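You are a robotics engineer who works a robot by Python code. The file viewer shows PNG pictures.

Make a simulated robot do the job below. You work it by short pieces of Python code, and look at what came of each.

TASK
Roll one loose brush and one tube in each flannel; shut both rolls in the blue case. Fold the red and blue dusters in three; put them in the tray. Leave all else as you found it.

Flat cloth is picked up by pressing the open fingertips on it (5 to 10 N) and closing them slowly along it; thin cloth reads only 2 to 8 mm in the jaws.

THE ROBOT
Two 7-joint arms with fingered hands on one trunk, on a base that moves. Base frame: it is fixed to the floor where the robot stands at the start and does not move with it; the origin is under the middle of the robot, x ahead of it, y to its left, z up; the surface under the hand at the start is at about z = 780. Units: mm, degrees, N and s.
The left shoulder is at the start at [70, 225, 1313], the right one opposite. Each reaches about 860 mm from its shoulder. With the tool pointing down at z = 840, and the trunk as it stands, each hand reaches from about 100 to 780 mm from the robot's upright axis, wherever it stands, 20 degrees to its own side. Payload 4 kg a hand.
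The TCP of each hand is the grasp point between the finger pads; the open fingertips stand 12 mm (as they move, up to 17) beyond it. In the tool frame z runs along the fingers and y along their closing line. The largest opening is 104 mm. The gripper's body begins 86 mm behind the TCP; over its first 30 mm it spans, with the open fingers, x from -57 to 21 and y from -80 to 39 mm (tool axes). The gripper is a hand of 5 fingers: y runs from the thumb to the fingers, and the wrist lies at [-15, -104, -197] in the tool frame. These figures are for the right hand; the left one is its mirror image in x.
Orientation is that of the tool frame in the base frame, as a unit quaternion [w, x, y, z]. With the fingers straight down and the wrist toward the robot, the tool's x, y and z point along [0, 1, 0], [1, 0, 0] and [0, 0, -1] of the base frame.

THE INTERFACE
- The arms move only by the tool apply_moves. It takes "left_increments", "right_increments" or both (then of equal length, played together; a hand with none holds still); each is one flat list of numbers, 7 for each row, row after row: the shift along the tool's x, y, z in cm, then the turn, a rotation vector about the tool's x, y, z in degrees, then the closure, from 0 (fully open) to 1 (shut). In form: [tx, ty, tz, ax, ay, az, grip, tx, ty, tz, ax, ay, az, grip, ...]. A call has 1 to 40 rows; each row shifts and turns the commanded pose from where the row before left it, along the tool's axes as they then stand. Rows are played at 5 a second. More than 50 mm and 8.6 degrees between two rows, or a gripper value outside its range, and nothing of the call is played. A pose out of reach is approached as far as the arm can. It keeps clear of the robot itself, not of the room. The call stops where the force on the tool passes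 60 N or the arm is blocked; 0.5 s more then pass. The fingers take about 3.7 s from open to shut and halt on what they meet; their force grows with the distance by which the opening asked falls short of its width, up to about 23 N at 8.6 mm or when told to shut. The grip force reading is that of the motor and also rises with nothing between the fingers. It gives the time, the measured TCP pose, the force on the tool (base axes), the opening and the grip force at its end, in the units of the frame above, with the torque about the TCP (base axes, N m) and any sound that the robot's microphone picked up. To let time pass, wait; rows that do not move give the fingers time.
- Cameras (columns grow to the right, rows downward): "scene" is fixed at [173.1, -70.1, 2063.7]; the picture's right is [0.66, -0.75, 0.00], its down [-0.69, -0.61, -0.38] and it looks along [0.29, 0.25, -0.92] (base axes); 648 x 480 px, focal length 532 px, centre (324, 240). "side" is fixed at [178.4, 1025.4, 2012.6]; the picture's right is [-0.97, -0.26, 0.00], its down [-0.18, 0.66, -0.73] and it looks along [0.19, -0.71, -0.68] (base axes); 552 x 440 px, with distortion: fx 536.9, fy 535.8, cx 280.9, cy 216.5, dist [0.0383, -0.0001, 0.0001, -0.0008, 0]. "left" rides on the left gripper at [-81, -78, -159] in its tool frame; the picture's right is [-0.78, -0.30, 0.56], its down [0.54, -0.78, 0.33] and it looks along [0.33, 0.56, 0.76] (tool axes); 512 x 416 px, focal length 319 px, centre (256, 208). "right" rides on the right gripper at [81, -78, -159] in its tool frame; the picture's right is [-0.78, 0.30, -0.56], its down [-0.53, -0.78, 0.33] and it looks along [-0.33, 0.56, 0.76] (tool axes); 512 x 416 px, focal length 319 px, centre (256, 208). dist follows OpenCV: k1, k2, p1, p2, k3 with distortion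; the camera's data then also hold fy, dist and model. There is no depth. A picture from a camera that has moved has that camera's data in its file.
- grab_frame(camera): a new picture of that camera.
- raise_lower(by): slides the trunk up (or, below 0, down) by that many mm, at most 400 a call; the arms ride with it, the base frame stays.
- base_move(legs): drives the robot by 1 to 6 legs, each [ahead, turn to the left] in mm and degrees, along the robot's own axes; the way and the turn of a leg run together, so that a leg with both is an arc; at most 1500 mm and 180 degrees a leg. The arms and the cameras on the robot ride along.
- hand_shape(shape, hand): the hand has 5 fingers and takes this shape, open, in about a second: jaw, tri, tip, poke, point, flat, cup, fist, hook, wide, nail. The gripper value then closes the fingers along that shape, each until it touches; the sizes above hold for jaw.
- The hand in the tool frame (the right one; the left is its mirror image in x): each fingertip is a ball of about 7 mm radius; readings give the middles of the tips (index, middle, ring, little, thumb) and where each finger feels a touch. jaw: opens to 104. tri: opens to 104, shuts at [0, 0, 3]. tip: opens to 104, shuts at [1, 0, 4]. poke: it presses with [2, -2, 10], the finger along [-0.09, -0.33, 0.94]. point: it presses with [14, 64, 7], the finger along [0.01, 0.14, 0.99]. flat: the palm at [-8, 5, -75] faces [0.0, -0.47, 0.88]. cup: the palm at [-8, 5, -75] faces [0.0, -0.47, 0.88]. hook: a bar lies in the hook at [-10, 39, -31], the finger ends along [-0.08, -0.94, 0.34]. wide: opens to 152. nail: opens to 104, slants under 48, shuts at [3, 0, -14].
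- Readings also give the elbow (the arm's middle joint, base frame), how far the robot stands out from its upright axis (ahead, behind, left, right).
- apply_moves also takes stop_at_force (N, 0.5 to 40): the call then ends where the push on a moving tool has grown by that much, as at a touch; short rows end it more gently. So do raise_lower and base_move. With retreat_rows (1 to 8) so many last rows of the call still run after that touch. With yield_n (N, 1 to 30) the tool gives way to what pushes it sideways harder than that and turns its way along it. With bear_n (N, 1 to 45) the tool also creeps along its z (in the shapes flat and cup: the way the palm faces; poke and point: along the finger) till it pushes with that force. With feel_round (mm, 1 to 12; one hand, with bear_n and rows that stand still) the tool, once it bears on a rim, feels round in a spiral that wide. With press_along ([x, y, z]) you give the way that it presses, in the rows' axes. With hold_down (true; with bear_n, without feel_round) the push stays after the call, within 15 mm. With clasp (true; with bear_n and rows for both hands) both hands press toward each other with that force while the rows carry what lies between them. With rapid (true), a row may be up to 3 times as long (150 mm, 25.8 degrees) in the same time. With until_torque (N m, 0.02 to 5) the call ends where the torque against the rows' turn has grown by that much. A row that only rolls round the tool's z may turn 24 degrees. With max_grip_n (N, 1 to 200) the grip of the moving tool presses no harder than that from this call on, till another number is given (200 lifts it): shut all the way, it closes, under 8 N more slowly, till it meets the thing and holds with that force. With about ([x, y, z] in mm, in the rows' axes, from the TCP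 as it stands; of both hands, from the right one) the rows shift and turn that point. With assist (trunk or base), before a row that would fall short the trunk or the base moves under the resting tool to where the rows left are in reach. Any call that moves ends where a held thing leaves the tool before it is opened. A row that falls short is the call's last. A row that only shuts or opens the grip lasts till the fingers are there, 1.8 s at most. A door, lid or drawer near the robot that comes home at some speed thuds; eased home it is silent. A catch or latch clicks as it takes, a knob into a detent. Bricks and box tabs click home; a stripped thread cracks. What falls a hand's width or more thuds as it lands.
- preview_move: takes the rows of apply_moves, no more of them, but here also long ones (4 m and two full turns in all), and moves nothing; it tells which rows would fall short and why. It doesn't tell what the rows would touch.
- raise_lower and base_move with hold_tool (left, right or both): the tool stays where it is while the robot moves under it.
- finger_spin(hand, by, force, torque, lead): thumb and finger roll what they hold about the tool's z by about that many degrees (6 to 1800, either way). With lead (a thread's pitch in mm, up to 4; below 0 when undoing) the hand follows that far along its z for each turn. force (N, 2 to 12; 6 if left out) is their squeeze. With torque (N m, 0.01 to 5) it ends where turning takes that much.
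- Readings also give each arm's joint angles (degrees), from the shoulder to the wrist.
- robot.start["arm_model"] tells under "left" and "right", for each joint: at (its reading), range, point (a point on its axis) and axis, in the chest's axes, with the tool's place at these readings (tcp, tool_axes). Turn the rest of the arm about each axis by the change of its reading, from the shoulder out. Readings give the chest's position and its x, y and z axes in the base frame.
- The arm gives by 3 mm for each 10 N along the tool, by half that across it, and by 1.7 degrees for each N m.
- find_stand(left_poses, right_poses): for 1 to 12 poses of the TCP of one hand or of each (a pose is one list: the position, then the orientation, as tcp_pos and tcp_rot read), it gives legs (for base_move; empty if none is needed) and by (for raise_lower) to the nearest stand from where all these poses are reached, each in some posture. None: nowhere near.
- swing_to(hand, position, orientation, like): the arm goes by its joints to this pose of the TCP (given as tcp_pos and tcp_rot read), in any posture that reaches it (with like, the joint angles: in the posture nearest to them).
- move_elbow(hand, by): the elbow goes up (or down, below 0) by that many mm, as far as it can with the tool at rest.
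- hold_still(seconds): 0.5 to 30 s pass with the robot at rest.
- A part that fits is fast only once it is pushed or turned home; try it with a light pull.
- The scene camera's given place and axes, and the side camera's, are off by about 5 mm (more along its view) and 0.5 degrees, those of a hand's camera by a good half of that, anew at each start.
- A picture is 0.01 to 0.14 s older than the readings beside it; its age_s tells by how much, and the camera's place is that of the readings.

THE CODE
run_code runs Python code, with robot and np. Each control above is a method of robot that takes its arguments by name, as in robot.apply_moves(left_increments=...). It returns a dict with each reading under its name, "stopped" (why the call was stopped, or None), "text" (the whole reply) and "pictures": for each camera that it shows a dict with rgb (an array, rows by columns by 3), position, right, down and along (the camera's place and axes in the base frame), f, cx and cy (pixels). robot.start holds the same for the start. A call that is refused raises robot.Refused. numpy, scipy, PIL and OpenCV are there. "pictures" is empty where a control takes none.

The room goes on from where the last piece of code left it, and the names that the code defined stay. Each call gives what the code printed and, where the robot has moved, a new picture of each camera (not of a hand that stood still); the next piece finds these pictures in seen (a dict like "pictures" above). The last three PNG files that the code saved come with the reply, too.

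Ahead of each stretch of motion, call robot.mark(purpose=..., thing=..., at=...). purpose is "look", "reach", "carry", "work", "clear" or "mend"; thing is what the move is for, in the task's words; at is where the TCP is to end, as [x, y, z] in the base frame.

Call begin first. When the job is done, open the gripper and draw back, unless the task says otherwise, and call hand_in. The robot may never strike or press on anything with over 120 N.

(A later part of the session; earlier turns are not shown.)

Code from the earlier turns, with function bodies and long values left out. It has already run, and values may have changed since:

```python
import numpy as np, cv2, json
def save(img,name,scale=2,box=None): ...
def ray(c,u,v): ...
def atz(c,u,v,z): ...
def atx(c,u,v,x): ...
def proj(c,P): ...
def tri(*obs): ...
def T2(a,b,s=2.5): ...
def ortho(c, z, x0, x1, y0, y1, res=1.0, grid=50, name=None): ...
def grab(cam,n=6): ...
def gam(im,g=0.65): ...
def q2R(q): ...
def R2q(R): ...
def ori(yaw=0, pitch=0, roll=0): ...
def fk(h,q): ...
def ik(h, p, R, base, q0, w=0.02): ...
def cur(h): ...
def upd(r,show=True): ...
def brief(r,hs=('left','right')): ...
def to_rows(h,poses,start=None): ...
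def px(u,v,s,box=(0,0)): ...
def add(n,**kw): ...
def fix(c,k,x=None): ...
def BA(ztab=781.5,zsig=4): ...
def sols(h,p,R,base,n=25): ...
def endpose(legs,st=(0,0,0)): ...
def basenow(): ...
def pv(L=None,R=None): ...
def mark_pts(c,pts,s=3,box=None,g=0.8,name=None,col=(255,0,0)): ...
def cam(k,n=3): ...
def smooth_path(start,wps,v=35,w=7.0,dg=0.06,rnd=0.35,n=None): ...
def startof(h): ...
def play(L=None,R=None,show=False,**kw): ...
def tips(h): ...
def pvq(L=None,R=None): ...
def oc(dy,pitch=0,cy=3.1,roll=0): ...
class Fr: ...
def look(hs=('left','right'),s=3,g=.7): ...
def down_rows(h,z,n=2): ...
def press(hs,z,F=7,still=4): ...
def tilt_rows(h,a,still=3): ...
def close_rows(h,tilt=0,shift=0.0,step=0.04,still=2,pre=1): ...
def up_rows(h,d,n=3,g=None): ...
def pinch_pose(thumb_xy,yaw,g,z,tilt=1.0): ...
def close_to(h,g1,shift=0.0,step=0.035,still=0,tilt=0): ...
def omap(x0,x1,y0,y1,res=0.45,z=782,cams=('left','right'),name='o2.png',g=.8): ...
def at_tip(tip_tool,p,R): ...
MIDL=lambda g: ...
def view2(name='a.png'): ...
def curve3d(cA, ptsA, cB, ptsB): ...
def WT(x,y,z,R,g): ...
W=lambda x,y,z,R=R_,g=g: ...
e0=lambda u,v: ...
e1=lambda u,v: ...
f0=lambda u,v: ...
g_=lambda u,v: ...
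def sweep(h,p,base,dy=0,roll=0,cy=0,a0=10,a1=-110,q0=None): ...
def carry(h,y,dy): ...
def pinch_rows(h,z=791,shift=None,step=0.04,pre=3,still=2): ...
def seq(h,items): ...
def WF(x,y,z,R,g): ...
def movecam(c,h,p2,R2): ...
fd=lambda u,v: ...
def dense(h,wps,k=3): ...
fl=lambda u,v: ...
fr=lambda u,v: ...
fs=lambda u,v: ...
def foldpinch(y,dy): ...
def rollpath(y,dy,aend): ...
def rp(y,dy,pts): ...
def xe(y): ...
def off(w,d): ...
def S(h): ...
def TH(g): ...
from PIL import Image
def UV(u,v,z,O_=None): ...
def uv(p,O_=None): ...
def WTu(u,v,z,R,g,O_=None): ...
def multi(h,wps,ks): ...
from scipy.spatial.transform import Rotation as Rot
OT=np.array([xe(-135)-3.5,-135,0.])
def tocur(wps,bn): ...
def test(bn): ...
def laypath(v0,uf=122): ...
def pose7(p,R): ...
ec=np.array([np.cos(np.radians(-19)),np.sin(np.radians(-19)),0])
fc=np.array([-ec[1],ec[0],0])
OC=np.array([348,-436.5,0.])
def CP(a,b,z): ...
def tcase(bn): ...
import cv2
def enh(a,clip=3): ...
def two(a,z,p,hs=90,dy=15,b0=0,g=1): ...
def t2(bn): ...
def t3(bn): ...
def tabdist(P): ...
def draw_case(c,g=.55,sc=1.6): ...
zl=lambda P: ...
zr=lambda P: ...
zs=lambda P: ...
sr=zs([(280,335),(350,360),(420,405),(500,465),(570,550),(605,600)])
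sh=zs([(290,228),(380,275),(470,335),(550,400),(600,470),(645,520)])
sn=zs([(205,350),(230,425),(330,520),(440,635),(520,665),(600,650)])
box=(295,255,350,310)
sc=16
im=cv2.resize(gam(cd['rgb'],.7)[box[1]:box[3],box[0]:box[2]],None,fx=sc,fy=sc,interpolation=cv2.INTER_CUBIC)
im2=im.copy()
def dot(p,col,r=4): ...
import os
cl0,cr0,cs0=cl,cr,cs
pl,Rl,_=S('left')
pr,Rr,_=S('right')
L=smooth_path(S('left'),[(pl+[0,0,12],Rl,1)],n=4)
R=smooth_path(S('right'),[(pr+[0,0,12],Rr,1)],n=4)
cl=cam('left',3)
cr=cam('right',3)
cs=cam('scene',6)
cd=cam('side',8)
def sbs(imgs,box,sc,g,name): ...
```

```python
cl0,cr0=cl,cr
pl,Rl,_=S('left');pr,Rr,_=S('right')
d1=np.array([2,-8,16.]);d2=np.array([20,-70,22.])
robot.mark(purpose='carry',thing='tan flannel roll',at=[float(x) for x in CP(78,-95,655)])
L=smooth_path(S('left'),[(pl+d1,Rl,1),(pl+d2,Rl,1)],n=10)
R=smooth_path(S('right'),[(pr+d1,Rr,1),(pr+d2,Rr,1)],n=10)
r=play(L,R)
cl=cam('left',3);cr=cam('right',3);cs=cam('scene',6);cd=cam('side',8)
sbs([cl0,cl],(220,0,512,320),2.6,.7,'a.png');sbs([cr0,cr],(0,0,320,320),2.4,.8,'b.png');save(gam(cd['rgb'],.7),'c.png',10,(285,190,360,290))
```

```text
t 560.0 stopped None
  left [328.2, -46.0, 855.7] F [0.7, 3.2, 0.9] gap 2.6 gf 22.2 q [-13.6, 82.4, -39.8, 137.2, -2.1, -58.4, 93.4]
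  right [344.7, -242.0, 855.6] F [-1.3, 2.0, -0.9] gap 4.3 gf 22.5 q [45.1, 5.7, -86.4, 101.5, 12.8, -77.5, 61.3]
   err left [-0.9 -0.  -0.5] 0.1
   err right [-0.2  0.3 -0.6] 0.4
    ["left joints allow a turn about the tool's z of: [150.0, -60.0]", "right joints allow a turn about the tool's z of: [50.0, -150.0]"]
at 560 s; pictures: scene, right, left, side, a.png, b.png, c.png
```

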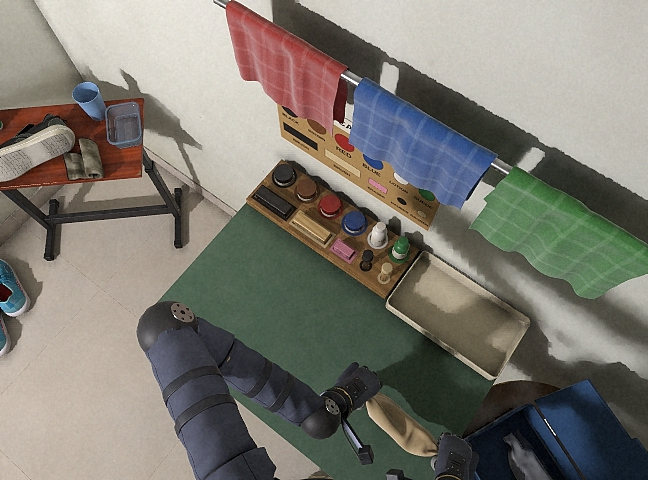

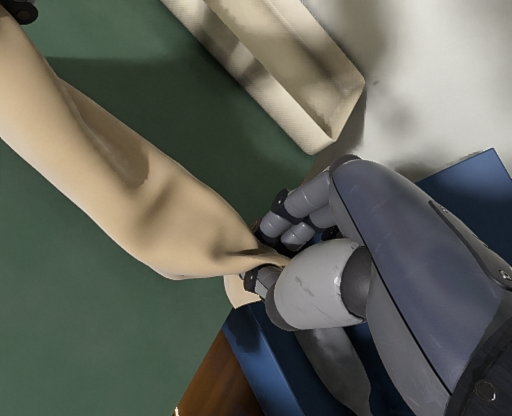

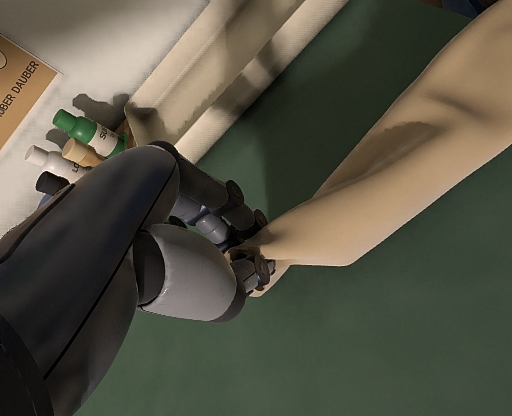

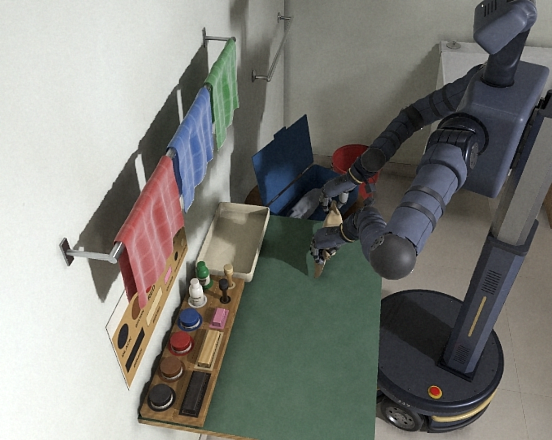

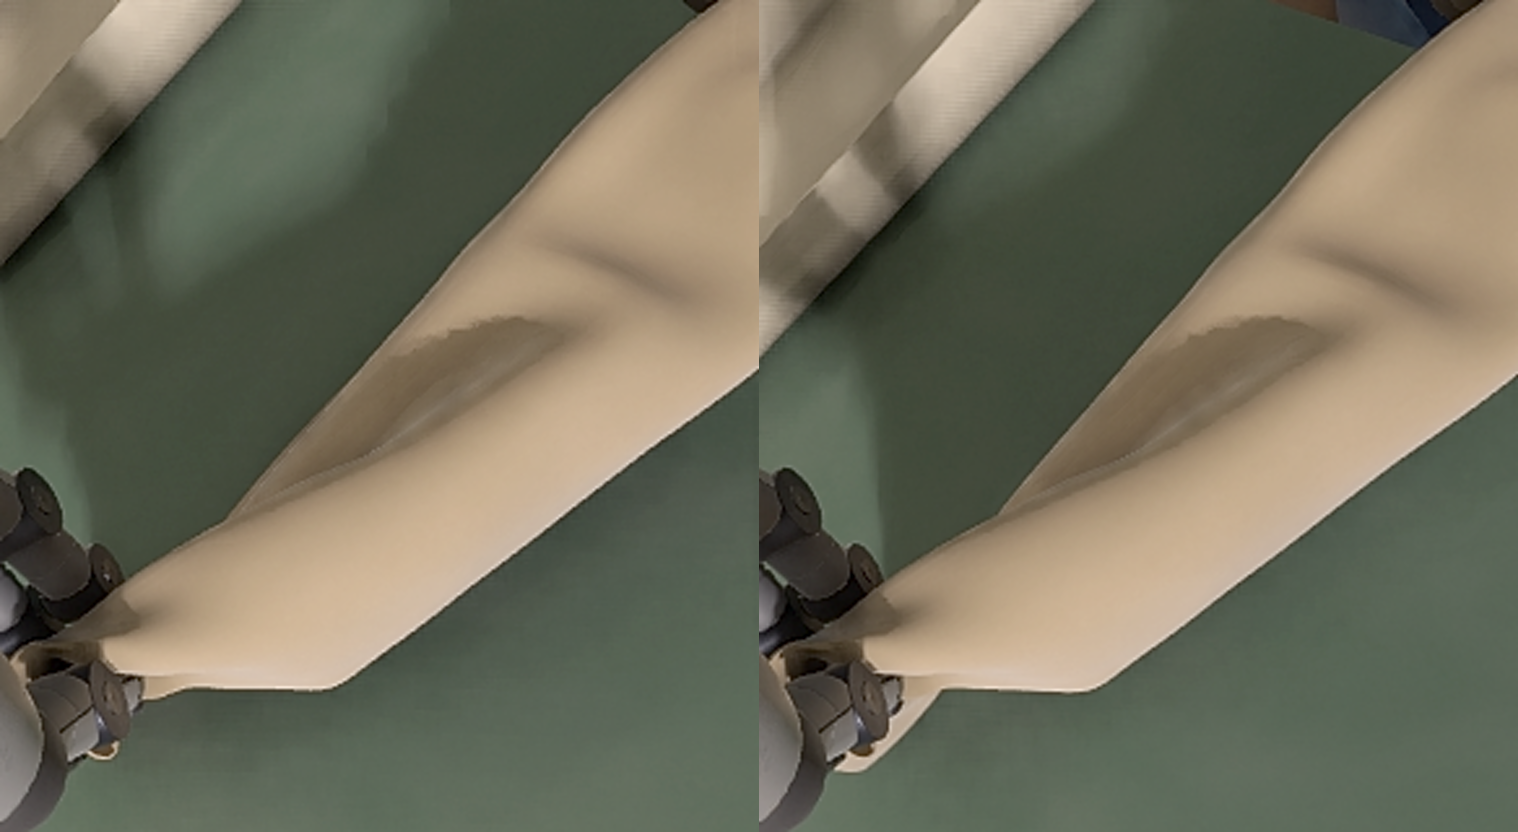

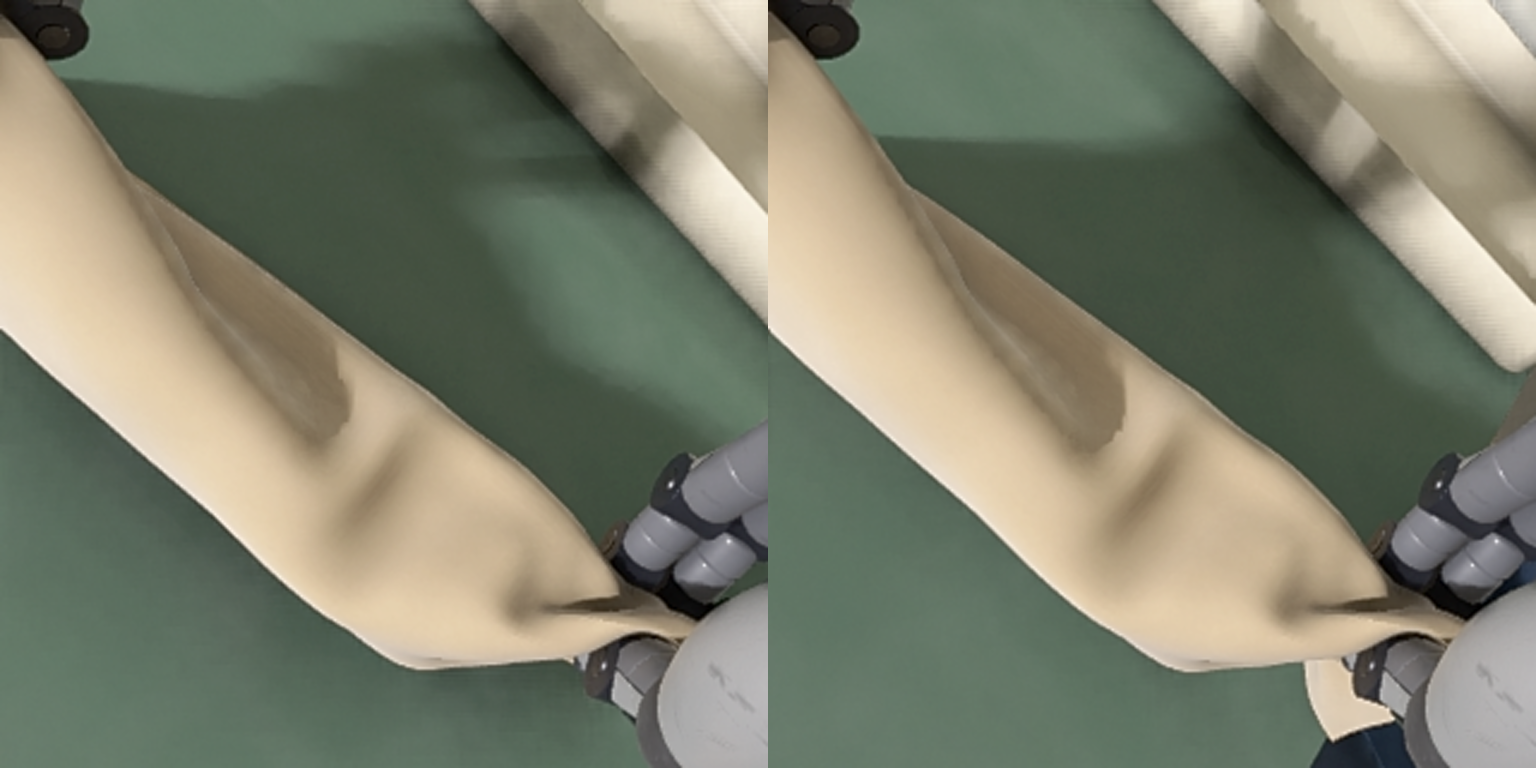

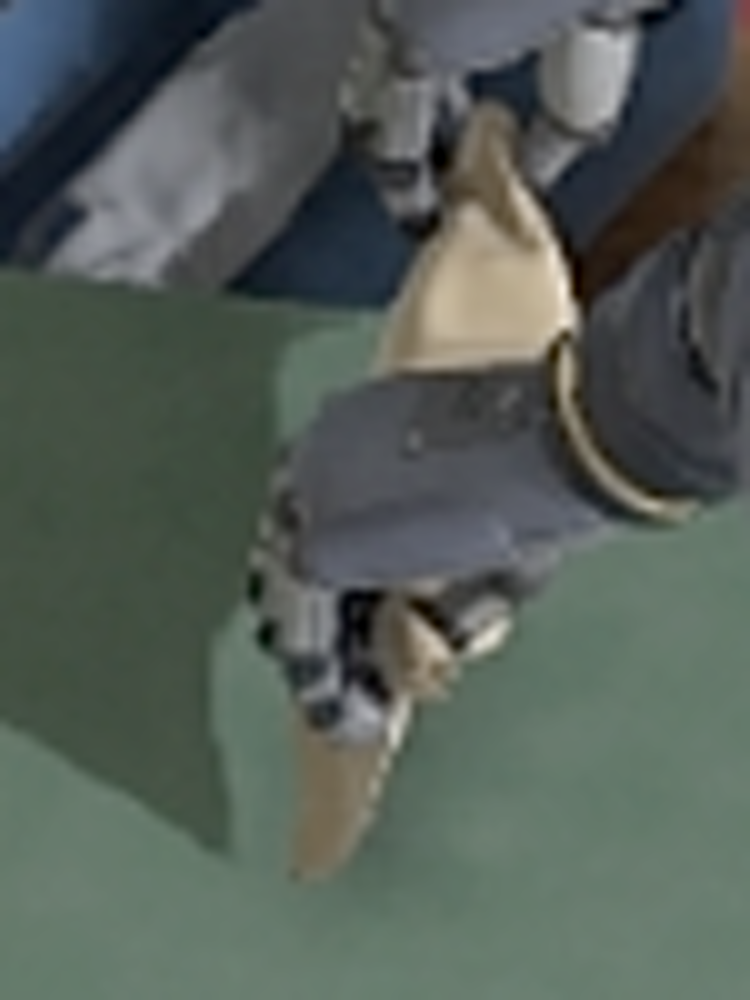

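```python
print(tri((cl,255,296),(cd,315,278)),cur('left')[0])
w1=two(48,858,1,99,11,30);w1b=two(52,835,0,99,11,-4);w2=two(52,745,-2,98.5,11,-3)
L=smooth_path(S('left'),[w1[0],w1b[0],w2[0]],v=19,rnd=.7);R=smooth_path(S('right'),[w1[1],w1b[1],w2[1]],v=19,rnd=.7,n=len(L))
print(len(L),np.round([np.linalg.norm(a[0]-b_[0]) for a,b_ in zip(L,R)],1))
print(np.round([x[0] for x in L]))
ok=pvq(L,R)
```

```text
(array([346.1,  -3.4, 797.2]), [3.6, 3.6]) [328.2 -46.  855.7]
25 [196.9 196.5 196.3 196.2 196.2 196.3 196.5 196.9 197.4 197.9 198.7 199.5 200.4 201.5 202.5 203.2 203.  201.7 200.7 199.2 198.1 197.4 197.2 197.1 197. ]
[[ 331.  -52.  856.]
 [ 337.  -68.  856.]
 [ 344.  -85.  856.]
 [ 350. -102.  857.]
 [ 357. -120.  857.]
 [ 363. -137.  857.]
 [ 370. -154.  857.]
 [ 376. -172.  857.]
 [ 383. -189.  857.]
 [ 389. -206.  857.]
 [ 395. -224.  857.]
 [ 402. -241.  857.]
 [ 408. -258.  858.]
 [ 415. -276.  858.]
 [ 421. -293.  858.]
 [ 426. -310.  856.]
 [ 429. -326.  852.]
 [ 430. -340.  845.]
 [ 430. -351.  835.]
 [ 429. -358.  821.]
 [ 428. -362.  804.]
 [ 428. -363.  787.]
 [ 428. -363.  768.]
 [ 428. -363.  751.]
 [ 428. -363.  745.]]
PREVIEW 25 every row is in reach
at 560 s; pictures: scene, side
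```

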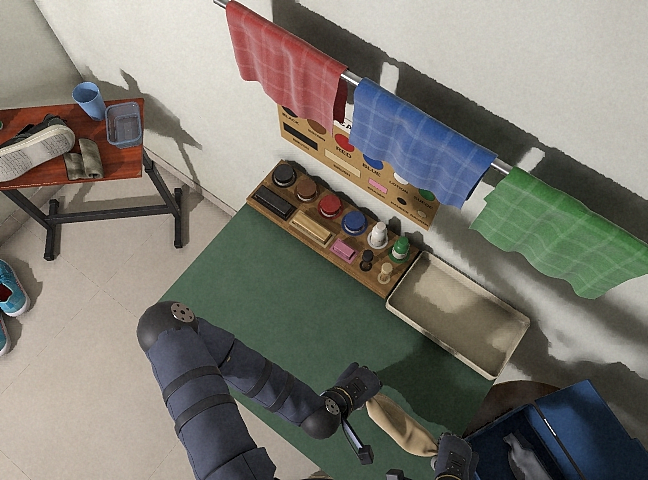

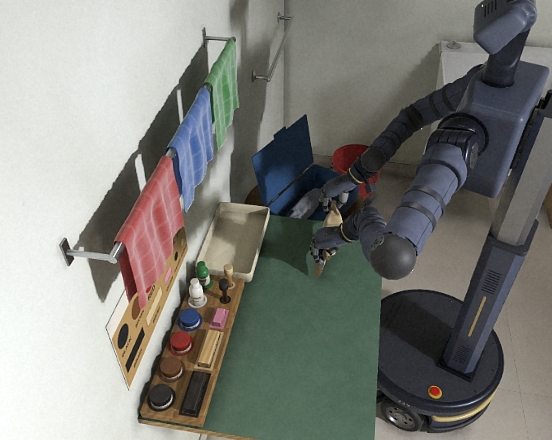

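```python
def MF(yaw,pitch): return Rot.from_euler('z',yaw,degrees=True)*Rot.from_euler('y',-pitch,degrees=True)
def pair(M0,wps,**kw):
    # M0: orientation of the middle frame now; wps: (centre, R, scale of half distance)
    (pl,Rl,gl_),(pr,Rr,gr_)=S('left'),S('right');c0=(pl+pr)/2
    ol,orr=M0.inv().apply(pl-c0),M0.inv().apply(pr-c0);ql,qr=M0.inv()*Rl,M0.inv()*Rr
    path=smooth_path((c0,M0,1.0),wps,**kw)
    return [(c+M.apply(ol*s),M*ql,gl_) for c,M,s in path],[(c+M.apply(orr*s),M*qr,gr_) for c,M,s in path]
L,R=pair(MF(4.85,1),[(CP(48,30,858),MF(-19,1),1),(CP(52,-4,835),MF(-19,0),1),(CP(52,-4,745),MF(-19,-2),1)],v=19,rnd=.7)
print(len(L),np.round(L[-1][0]),np.round(R[-1][0]),two(52,745,-2,98.5,11,-4)[0][0])
if pvq(L,R):
    robot.mark(purpose='carry',thing='tan flannel roll',at=[float(x) for x in CP(85,-97,655)])
    r=play(L,R)
    Image.fromarray(np.hstack([draw_case(cam('left',3)),draw_case(cam('right',3))])).save('a.png')
    cd=cam('side',8);save(gam(cd['rgb'],.6),'c.png',8,(260,150,380,250))
```

```text
24 [ 428. -364.  745.] [ 363. -550.  745.] [ 427.9 -364.1  745. ]
PREVIEW 24 every row is in reach
t 565.5 stopped None
  left [428.6, -364.1, 743.9] F [1.2, 1.8, 1.4] gap 2.6 gf 22.8 q [26.6, 20.3, -59.2, 87.5, 8.4, -59.6, 46.7]
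  right [362.3, -549.4, 743.3] F [0.8, 0.6, 1.4] gap 4.3 gf 22.7 q [37.5, 39.1, -77.4, 94.7, 14.8, -52.5, 65.0]
   err left [ 0.3  0.1 -1.1] 0.3
   err right [-1.1  0.8 -1.7] 0.4
    ["left joints allow a turn about the tool's z of: [130.0, -70.0]", "right joints allow a turn about the tool's z of: [160.0, -40.0]"]
at 566 s; pictures: scene, right, left, side, a.png, c.png
```

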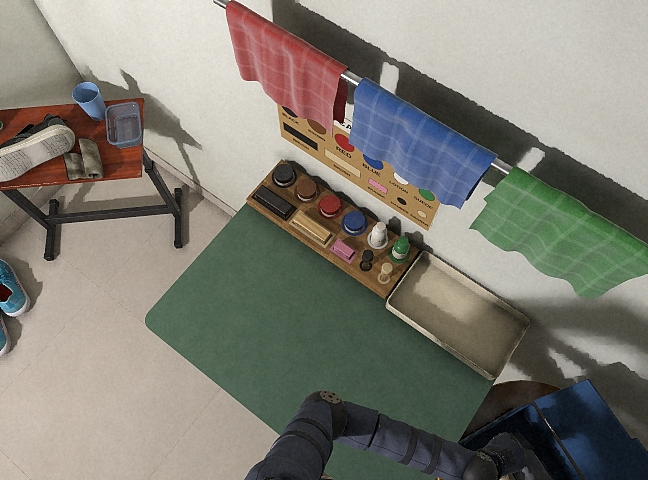

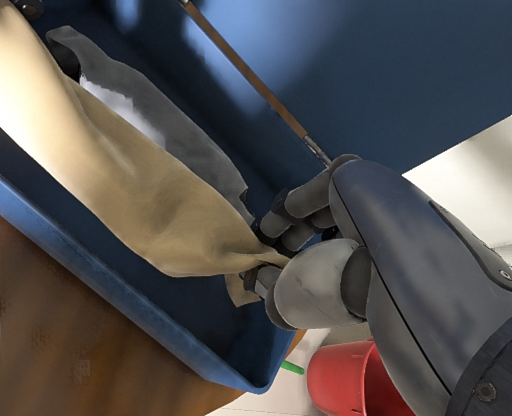

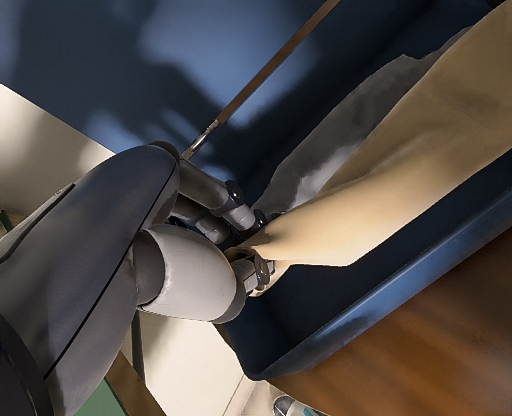

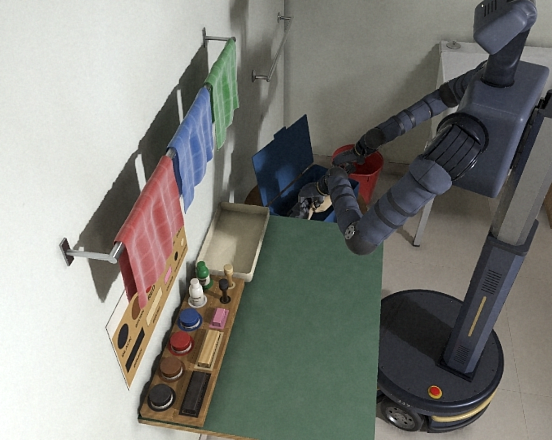

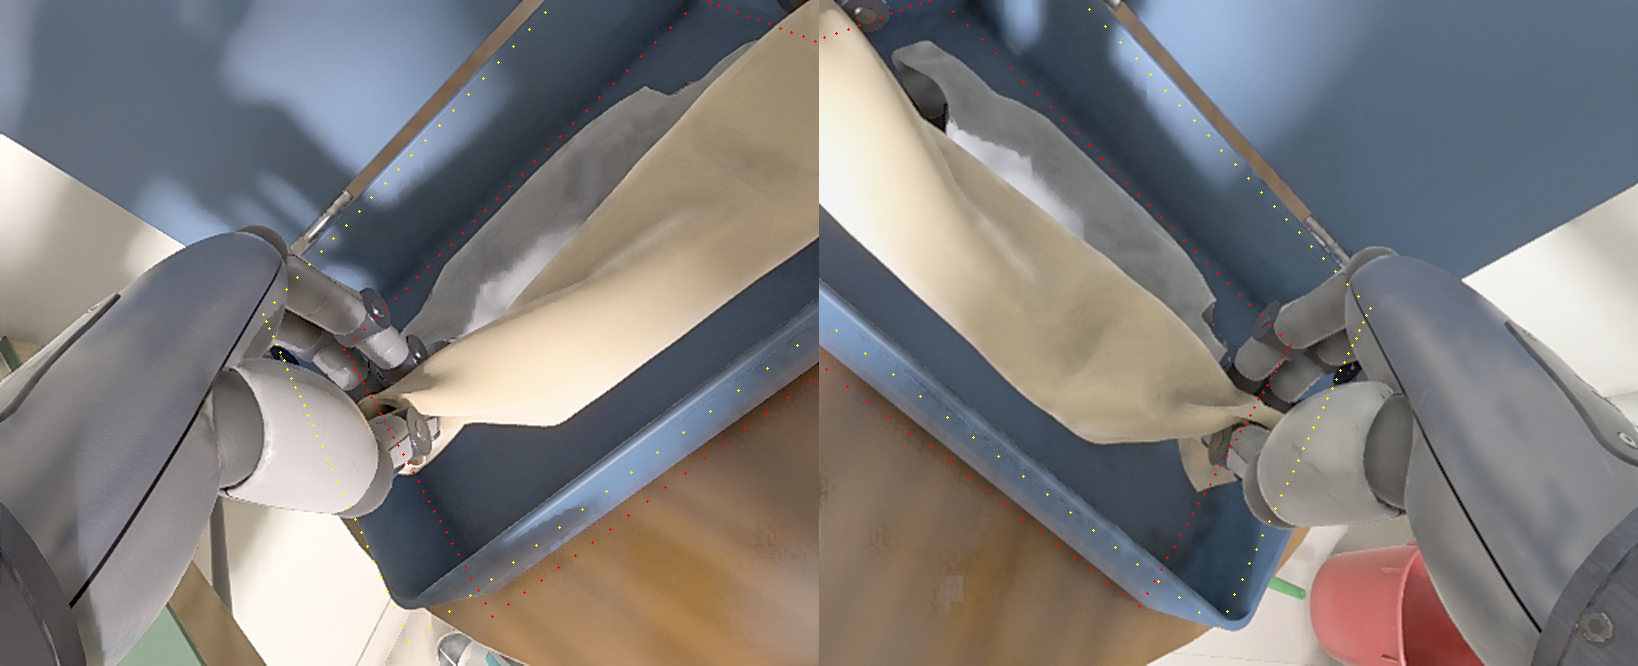

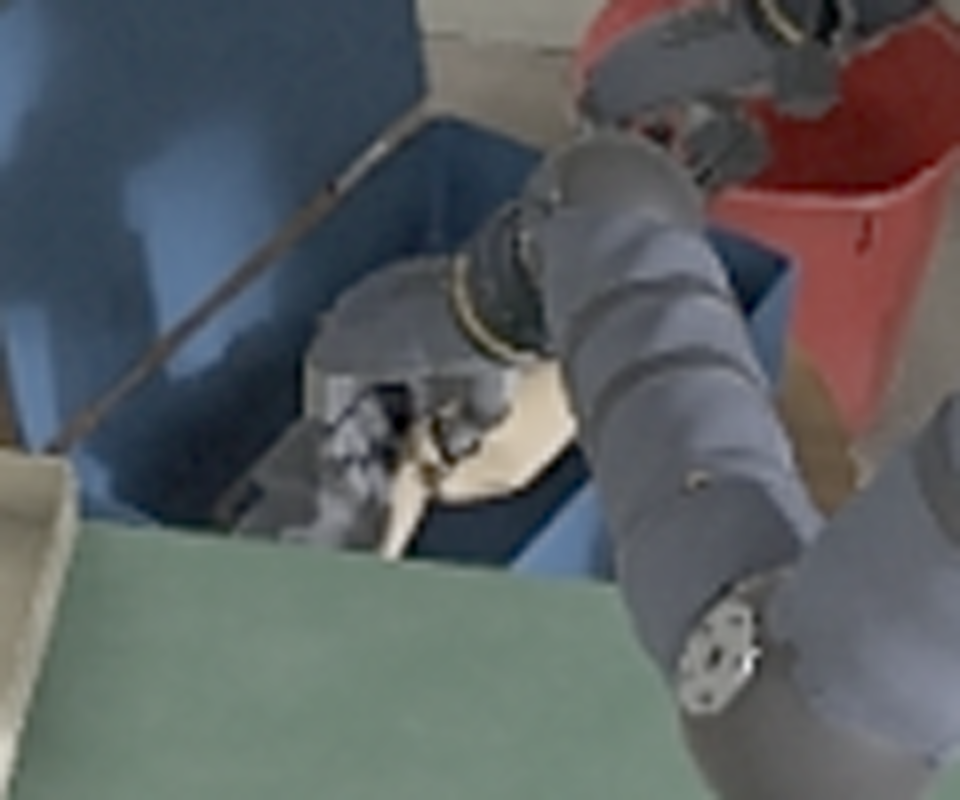

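```python
cl=cam('left',4);cr=cam('right',4)
def ab(p): q=np.array(p)-OC; return np.round([q@ec,q@fc,p[2]]).tolist()
print('front rim L',[ab(atz(cl,x/1.6,y/1.6,713)) for x,y in [(470,565),(600,462),(815,305)]])
print('front rim R',[ab(atz(cr,(x-819)/1.6,y/1.6,713)) for x,y in [(822,283),(1000,435),(1190,595),(1240,622)]])
print('grey far L',[ab(atz(cl,x/1.6,y/1.6,650)) for x,y in [(440,270),(520,185),(640,90)]])
print('grey far R',[ab(atz(cr,(x-819)/1.6,y/1.6,650)) for x,y in [(990,90),(1100,170),(1212,300)]])
print('tan near L',[ab(atz(cl,x/1.6,y/1.6,712)) for x,y in [(560,425),(815,238)]],'R',[ab(atz(cr,(x-819)/1.6,y/1.6,725)) for x,y in [(1000,380),(1095,443)]])
print('flap corner R',[ab(atz(cr,(1200-819)/1.6,490/1.6,z)) for z in (670,685,700)])
```

```text
front rim L [[8.0, 118.0, 713.0], [9.0, 55.0, 713.0], [6.0, -29.0, 713.0]]
front rim R [[9.0, 30.0, 713.0], [6.0, -44.0, 713.0], [3.0, -139.0, 713.0], [7.0, -165.0, 713.0]]
grey far L [[174.0, 64.0, 650.0], [178.0, -8.0, 650.0], [166.0, -89.0, 650.0]]
grey far R [[162.0, 89.0, 650.0], [176.0, 18.0, 650.0], [164.0, -88.0, 650.0]]
tan near L [[28.0, 58.0, 712.0], [22.0, -46.0, 712.0]] R [[17.0, -31.0, 725.0], [21.0, -71.0, 725.0]]
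flap corner R [[54.0, -139.0, 670.0], [49.0, -133.0, 685.0], [43.0, -126.0, 700.0]]
at 566 s; pictures: none, as the robot has not moved
```

```python
L,R=pair(MF(-19,-2),[(CP(44,-4,708),MF(-19,-4),1),(CP(52,-4,692),MF(-19,-7),1),(CP(72,-4,673),MF(-19,-12),.99),(CP(87,-3,662),MF(-19,-15),.97),(CP(90,-3,654),MF(-19,-15),.955)],v=6,dg=.02,rnd=.4)
print(len(L))
if pvq(L,R):
    robot.mark(purpose='carry',thing='tan flannel roll',at=[float(x) for x in R[-1][0]])
    r=play(L,R,stop_at_force=12)
    Image.fromarray(np.hstack([draw_case(cam('left',3)),draw_case(cam('right',3))])).save('a.png')
```

```text
20
PREVIEW 20 every row is in reach
t 570.7 stopped None
  left [462.8, -379.6, 653.4] F [-1.0, 2.9, -0.3] gap 2.9 gf 23.3 q [35.6, 6.0, -59.1, 48.4, 26.3, -47.0, 30.3]
  right [400.3, -556.9, 652.6] F [-1.6, -2.3, 0.9] gap 4.3 gf 23.1 q [42.9, 23.7, -81.8, 59.2, 40.7, -40.1, 44.7]
   err left [-0.3  0.2 -0.5] 0.4
   err right [-0.8  0.6 -1.5] 0.3
    ["left joints allow a turn about the tool's z of: [40.0, -50.0]", "right joints allow a turn about the tool's z of: [70.0, -20.0]"]
at 572 s; pictures: scene, right, left, side, a.png
```

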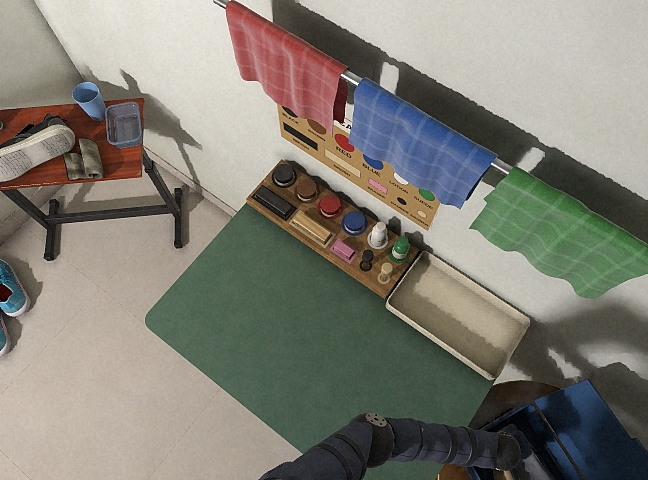

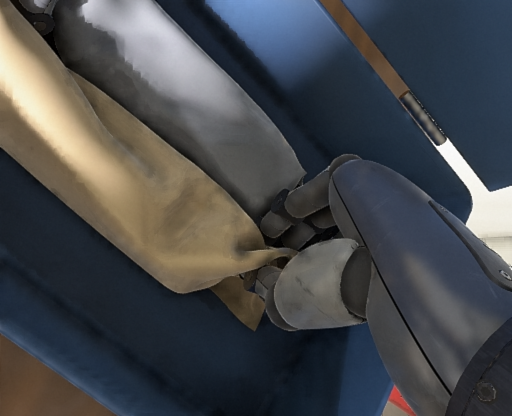

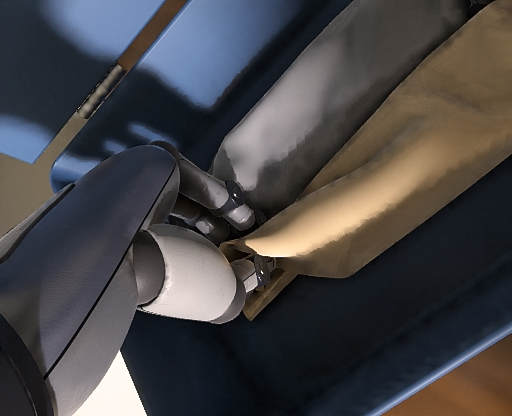

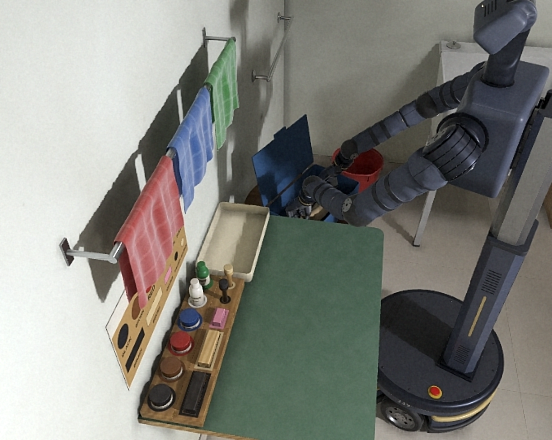

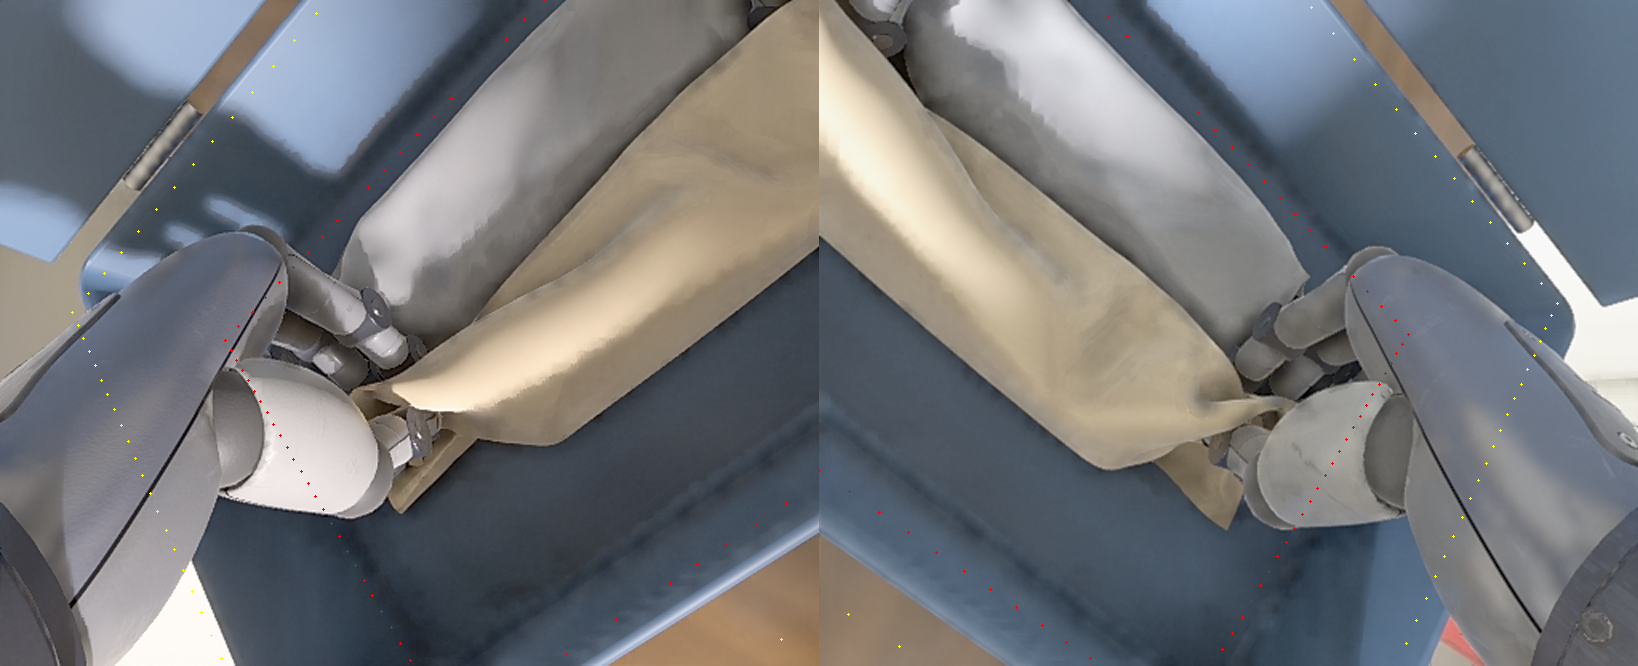

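```python
cl=cam('left',2);cr=cam('right',2)
print(ab(atz(cl,400/1.6,512/1.6,637)),ab(atz(cr,(1228-819)/1.6,528/1.6,637)))
pl,Rl,_=S('left');pr,Rr,_=S('right')
a1=(pl+[0,0,-2],Rl,.62);b1=(pr+[0,0,-2],Rr,.62)
up=two(75,765,-5,95,11,-4,g=.6)
L=multi('left',[a1],[9])+smooth_path(a1,[(pl+[0,0,40],Rl,.6),up[0]],n=9)
R=multi('right',[b1],[9])+smooth_path(b1,[(pr+[0,0,40],Rr,.6),up[1]],n=9)
robot.mark(purpose='clear',thing='tan flannel roll',at=[float(x) for x in up[1][0]])
r=play(L,R)
Image.fromarray(np.hstack([draw_case(cam('left',3)),draw_case(cam('right',3))])).save('a.png')
```

```text
[72.0, 125.0, 637.0] [64.0, -130.0, 637.0]
t 580.3 stopped None
  left [448.7, -375.1, 764.6] F [-0.8, 2.1, 0.4] gap 39.4 gf 0.1 q [31.8, 18.6, -58.8, 84.6, 15.5, -62.9, 43.4]
  right [386.2, -554.0, 763.7] F [-0.5, -0.2, -1.4] gap 40.0 gf 0.0 q [44.1, 37.8, -79.1, 92.0, 25.1, -54.1, 60.8]
   err left [ 0.2 -0.2 -0.4] 0.2
   err right [-0.5  0.5 -1.3] 0.6
    ["left joints allow a turn about the tool's z of: [110.0, -80.0]", "right joints allow a turn about the tool's z of: [150.0, -40.0]"]
at 580 s; pictures: scene, right, left, side, a.png
```

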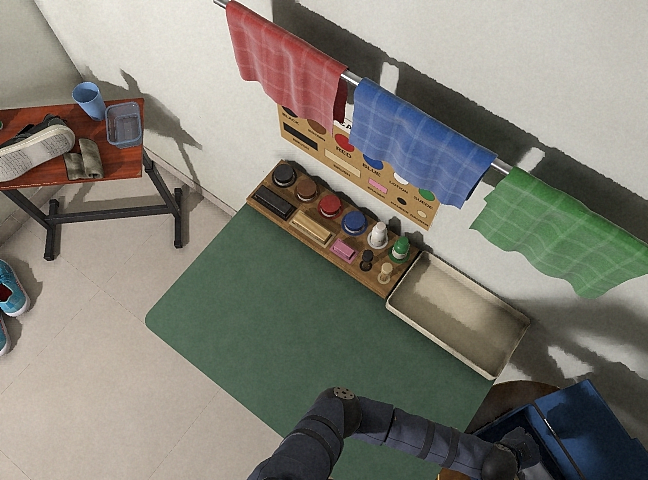

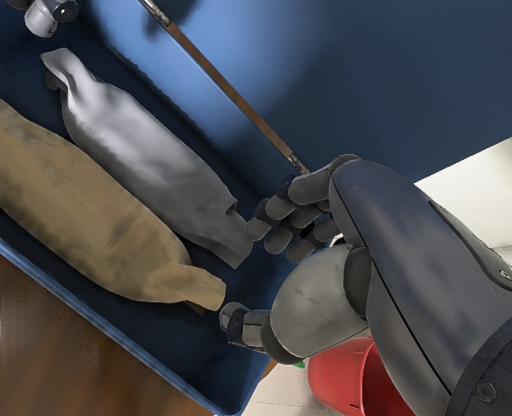

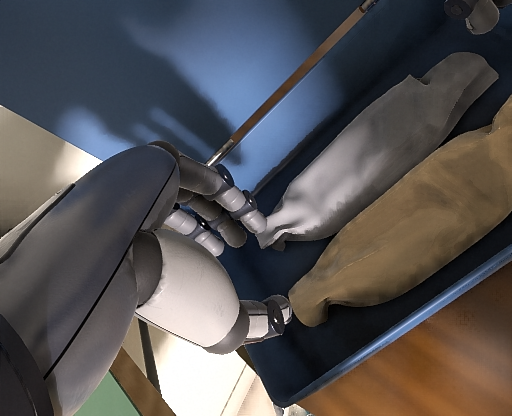

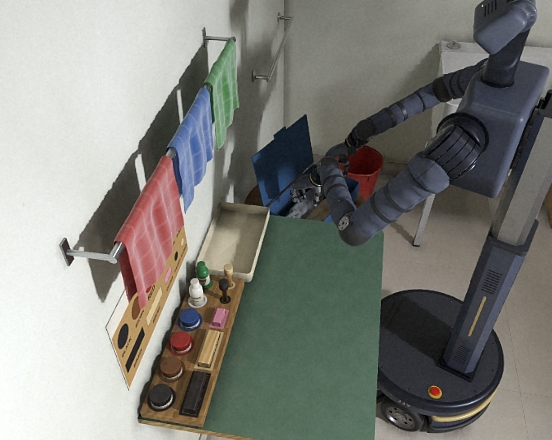

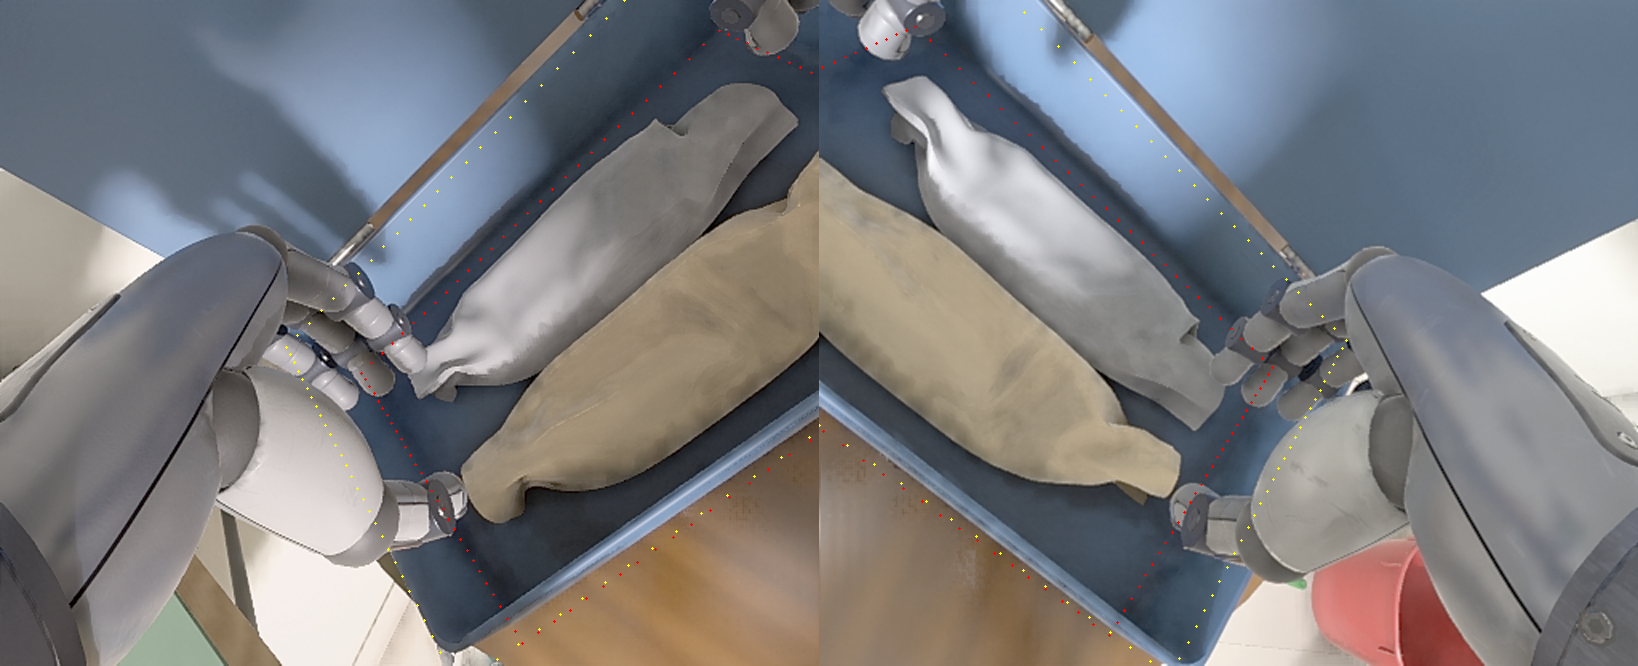

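```python
cl=cam('left',6);cr=cam('right',6);cs=cam('scene',8);cd=cam('side',12)
save(gam(cl['rgb'],.6),'a.png',5,(190,0,410,180));save(gam(cr['rgb'],.6),'b.png',5,(120,0,340,190));save(gam(cd['rgb'],.6),'c.png',8,(240,105,370,225))
```

```text
at 580 s; pictures: a.png, b.png, c.png
```

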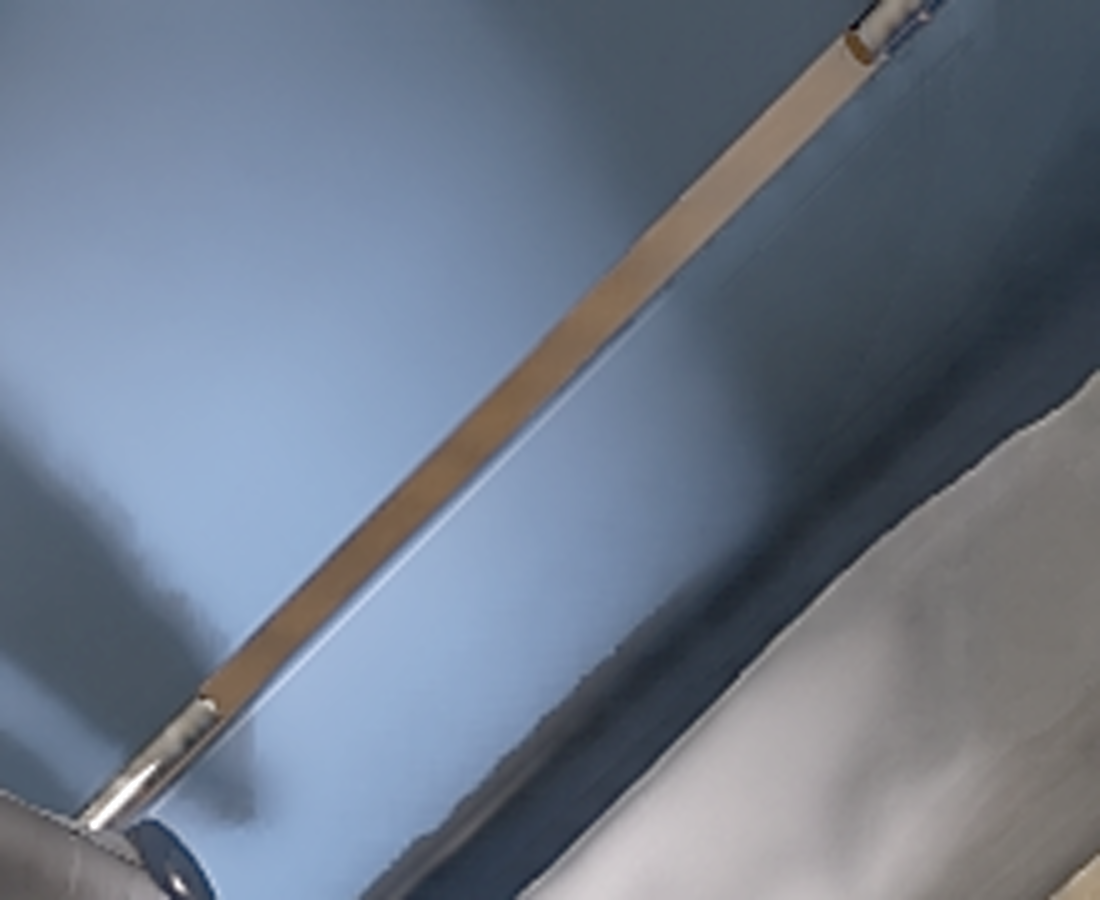

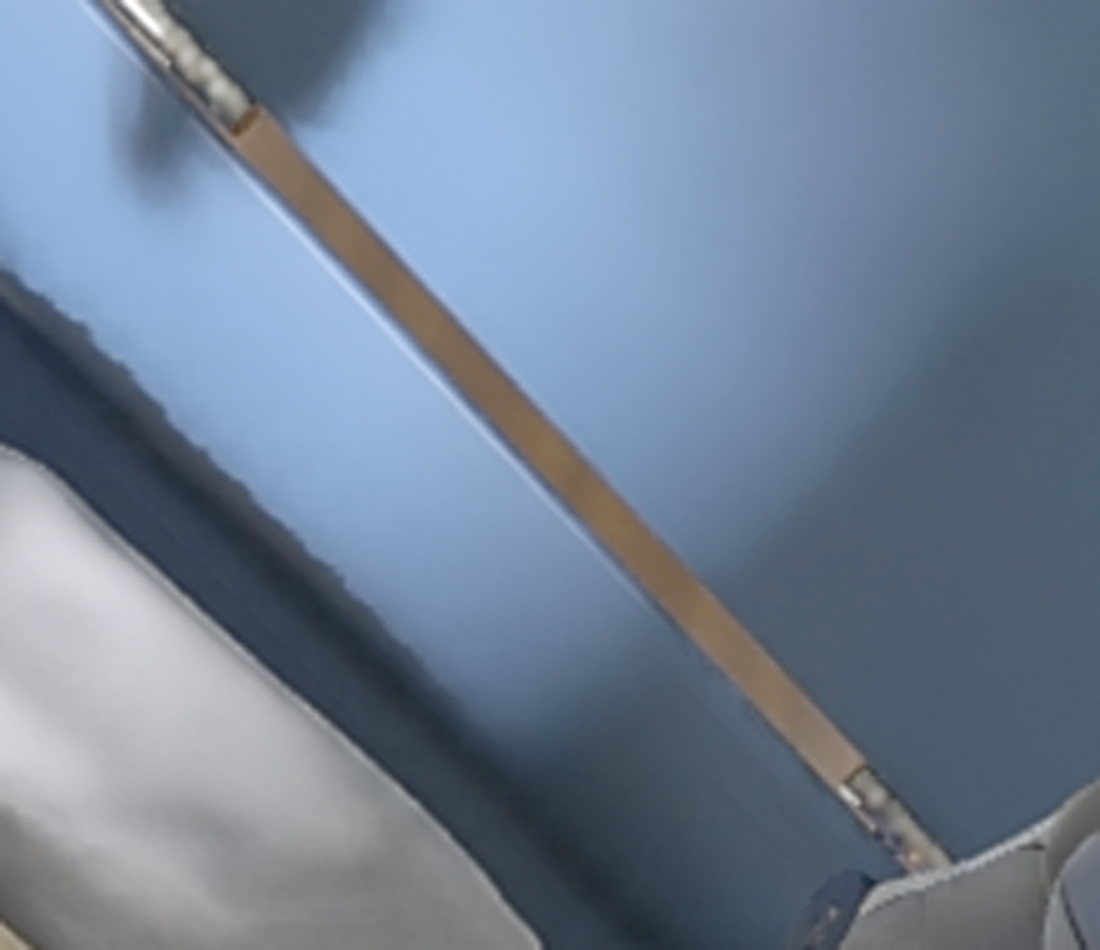

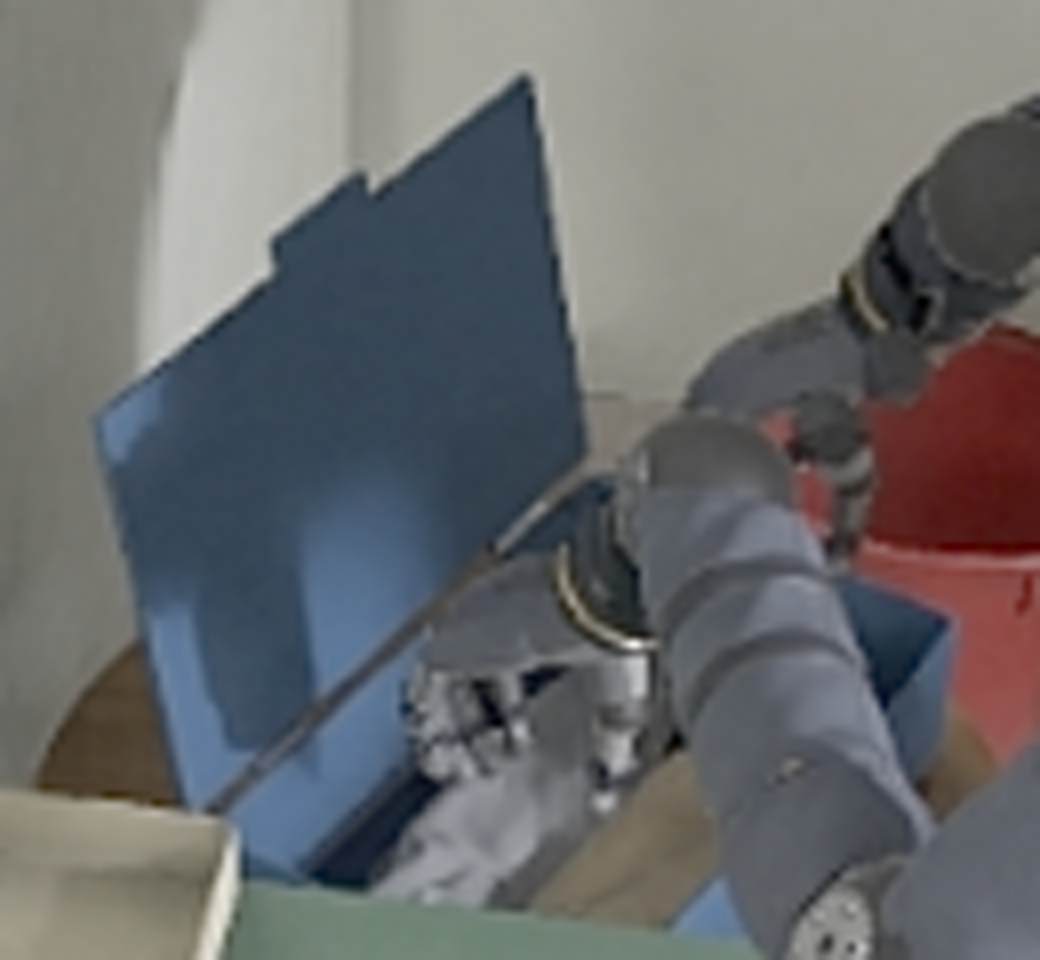

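```python
Z=lambda x,y,x0,y0,s:(x0+(x+.5)/s-.5,y0+(y+.5)/s-.5)
for nm,l,r_,d in [('left barrel inner end',(207,706),(246,120),None),('right barrel inner end',(858,47),(853,778),(495,552))]:
    p,e=tri((cl,*Z(*l,190,0,5)),(cr,*Z(*r_,120,0,5)));print(nm,ab(p),e)
    if d: p,e=tri((cl,*Z(*l,190,0,5)),(cr,*Z(*r_,120,0,5)),(cd,*Z(*d,240,105,8)));print('   with side',ab(p),e)
save(gam(cs['rgb'],.6),'a.png',7,(520,365,648,480))
```

```text
left barrel inner end [231.0, 72.0, 699.0] [0.3, 0.3]
right barrel inner end [227.0, -95.0, 698.0] [0.0, 0.0]
   with side [222.0, -93.0, 703.0] [0.7, 0.6, 0.3]
at 580 s; pictures: a.png
```

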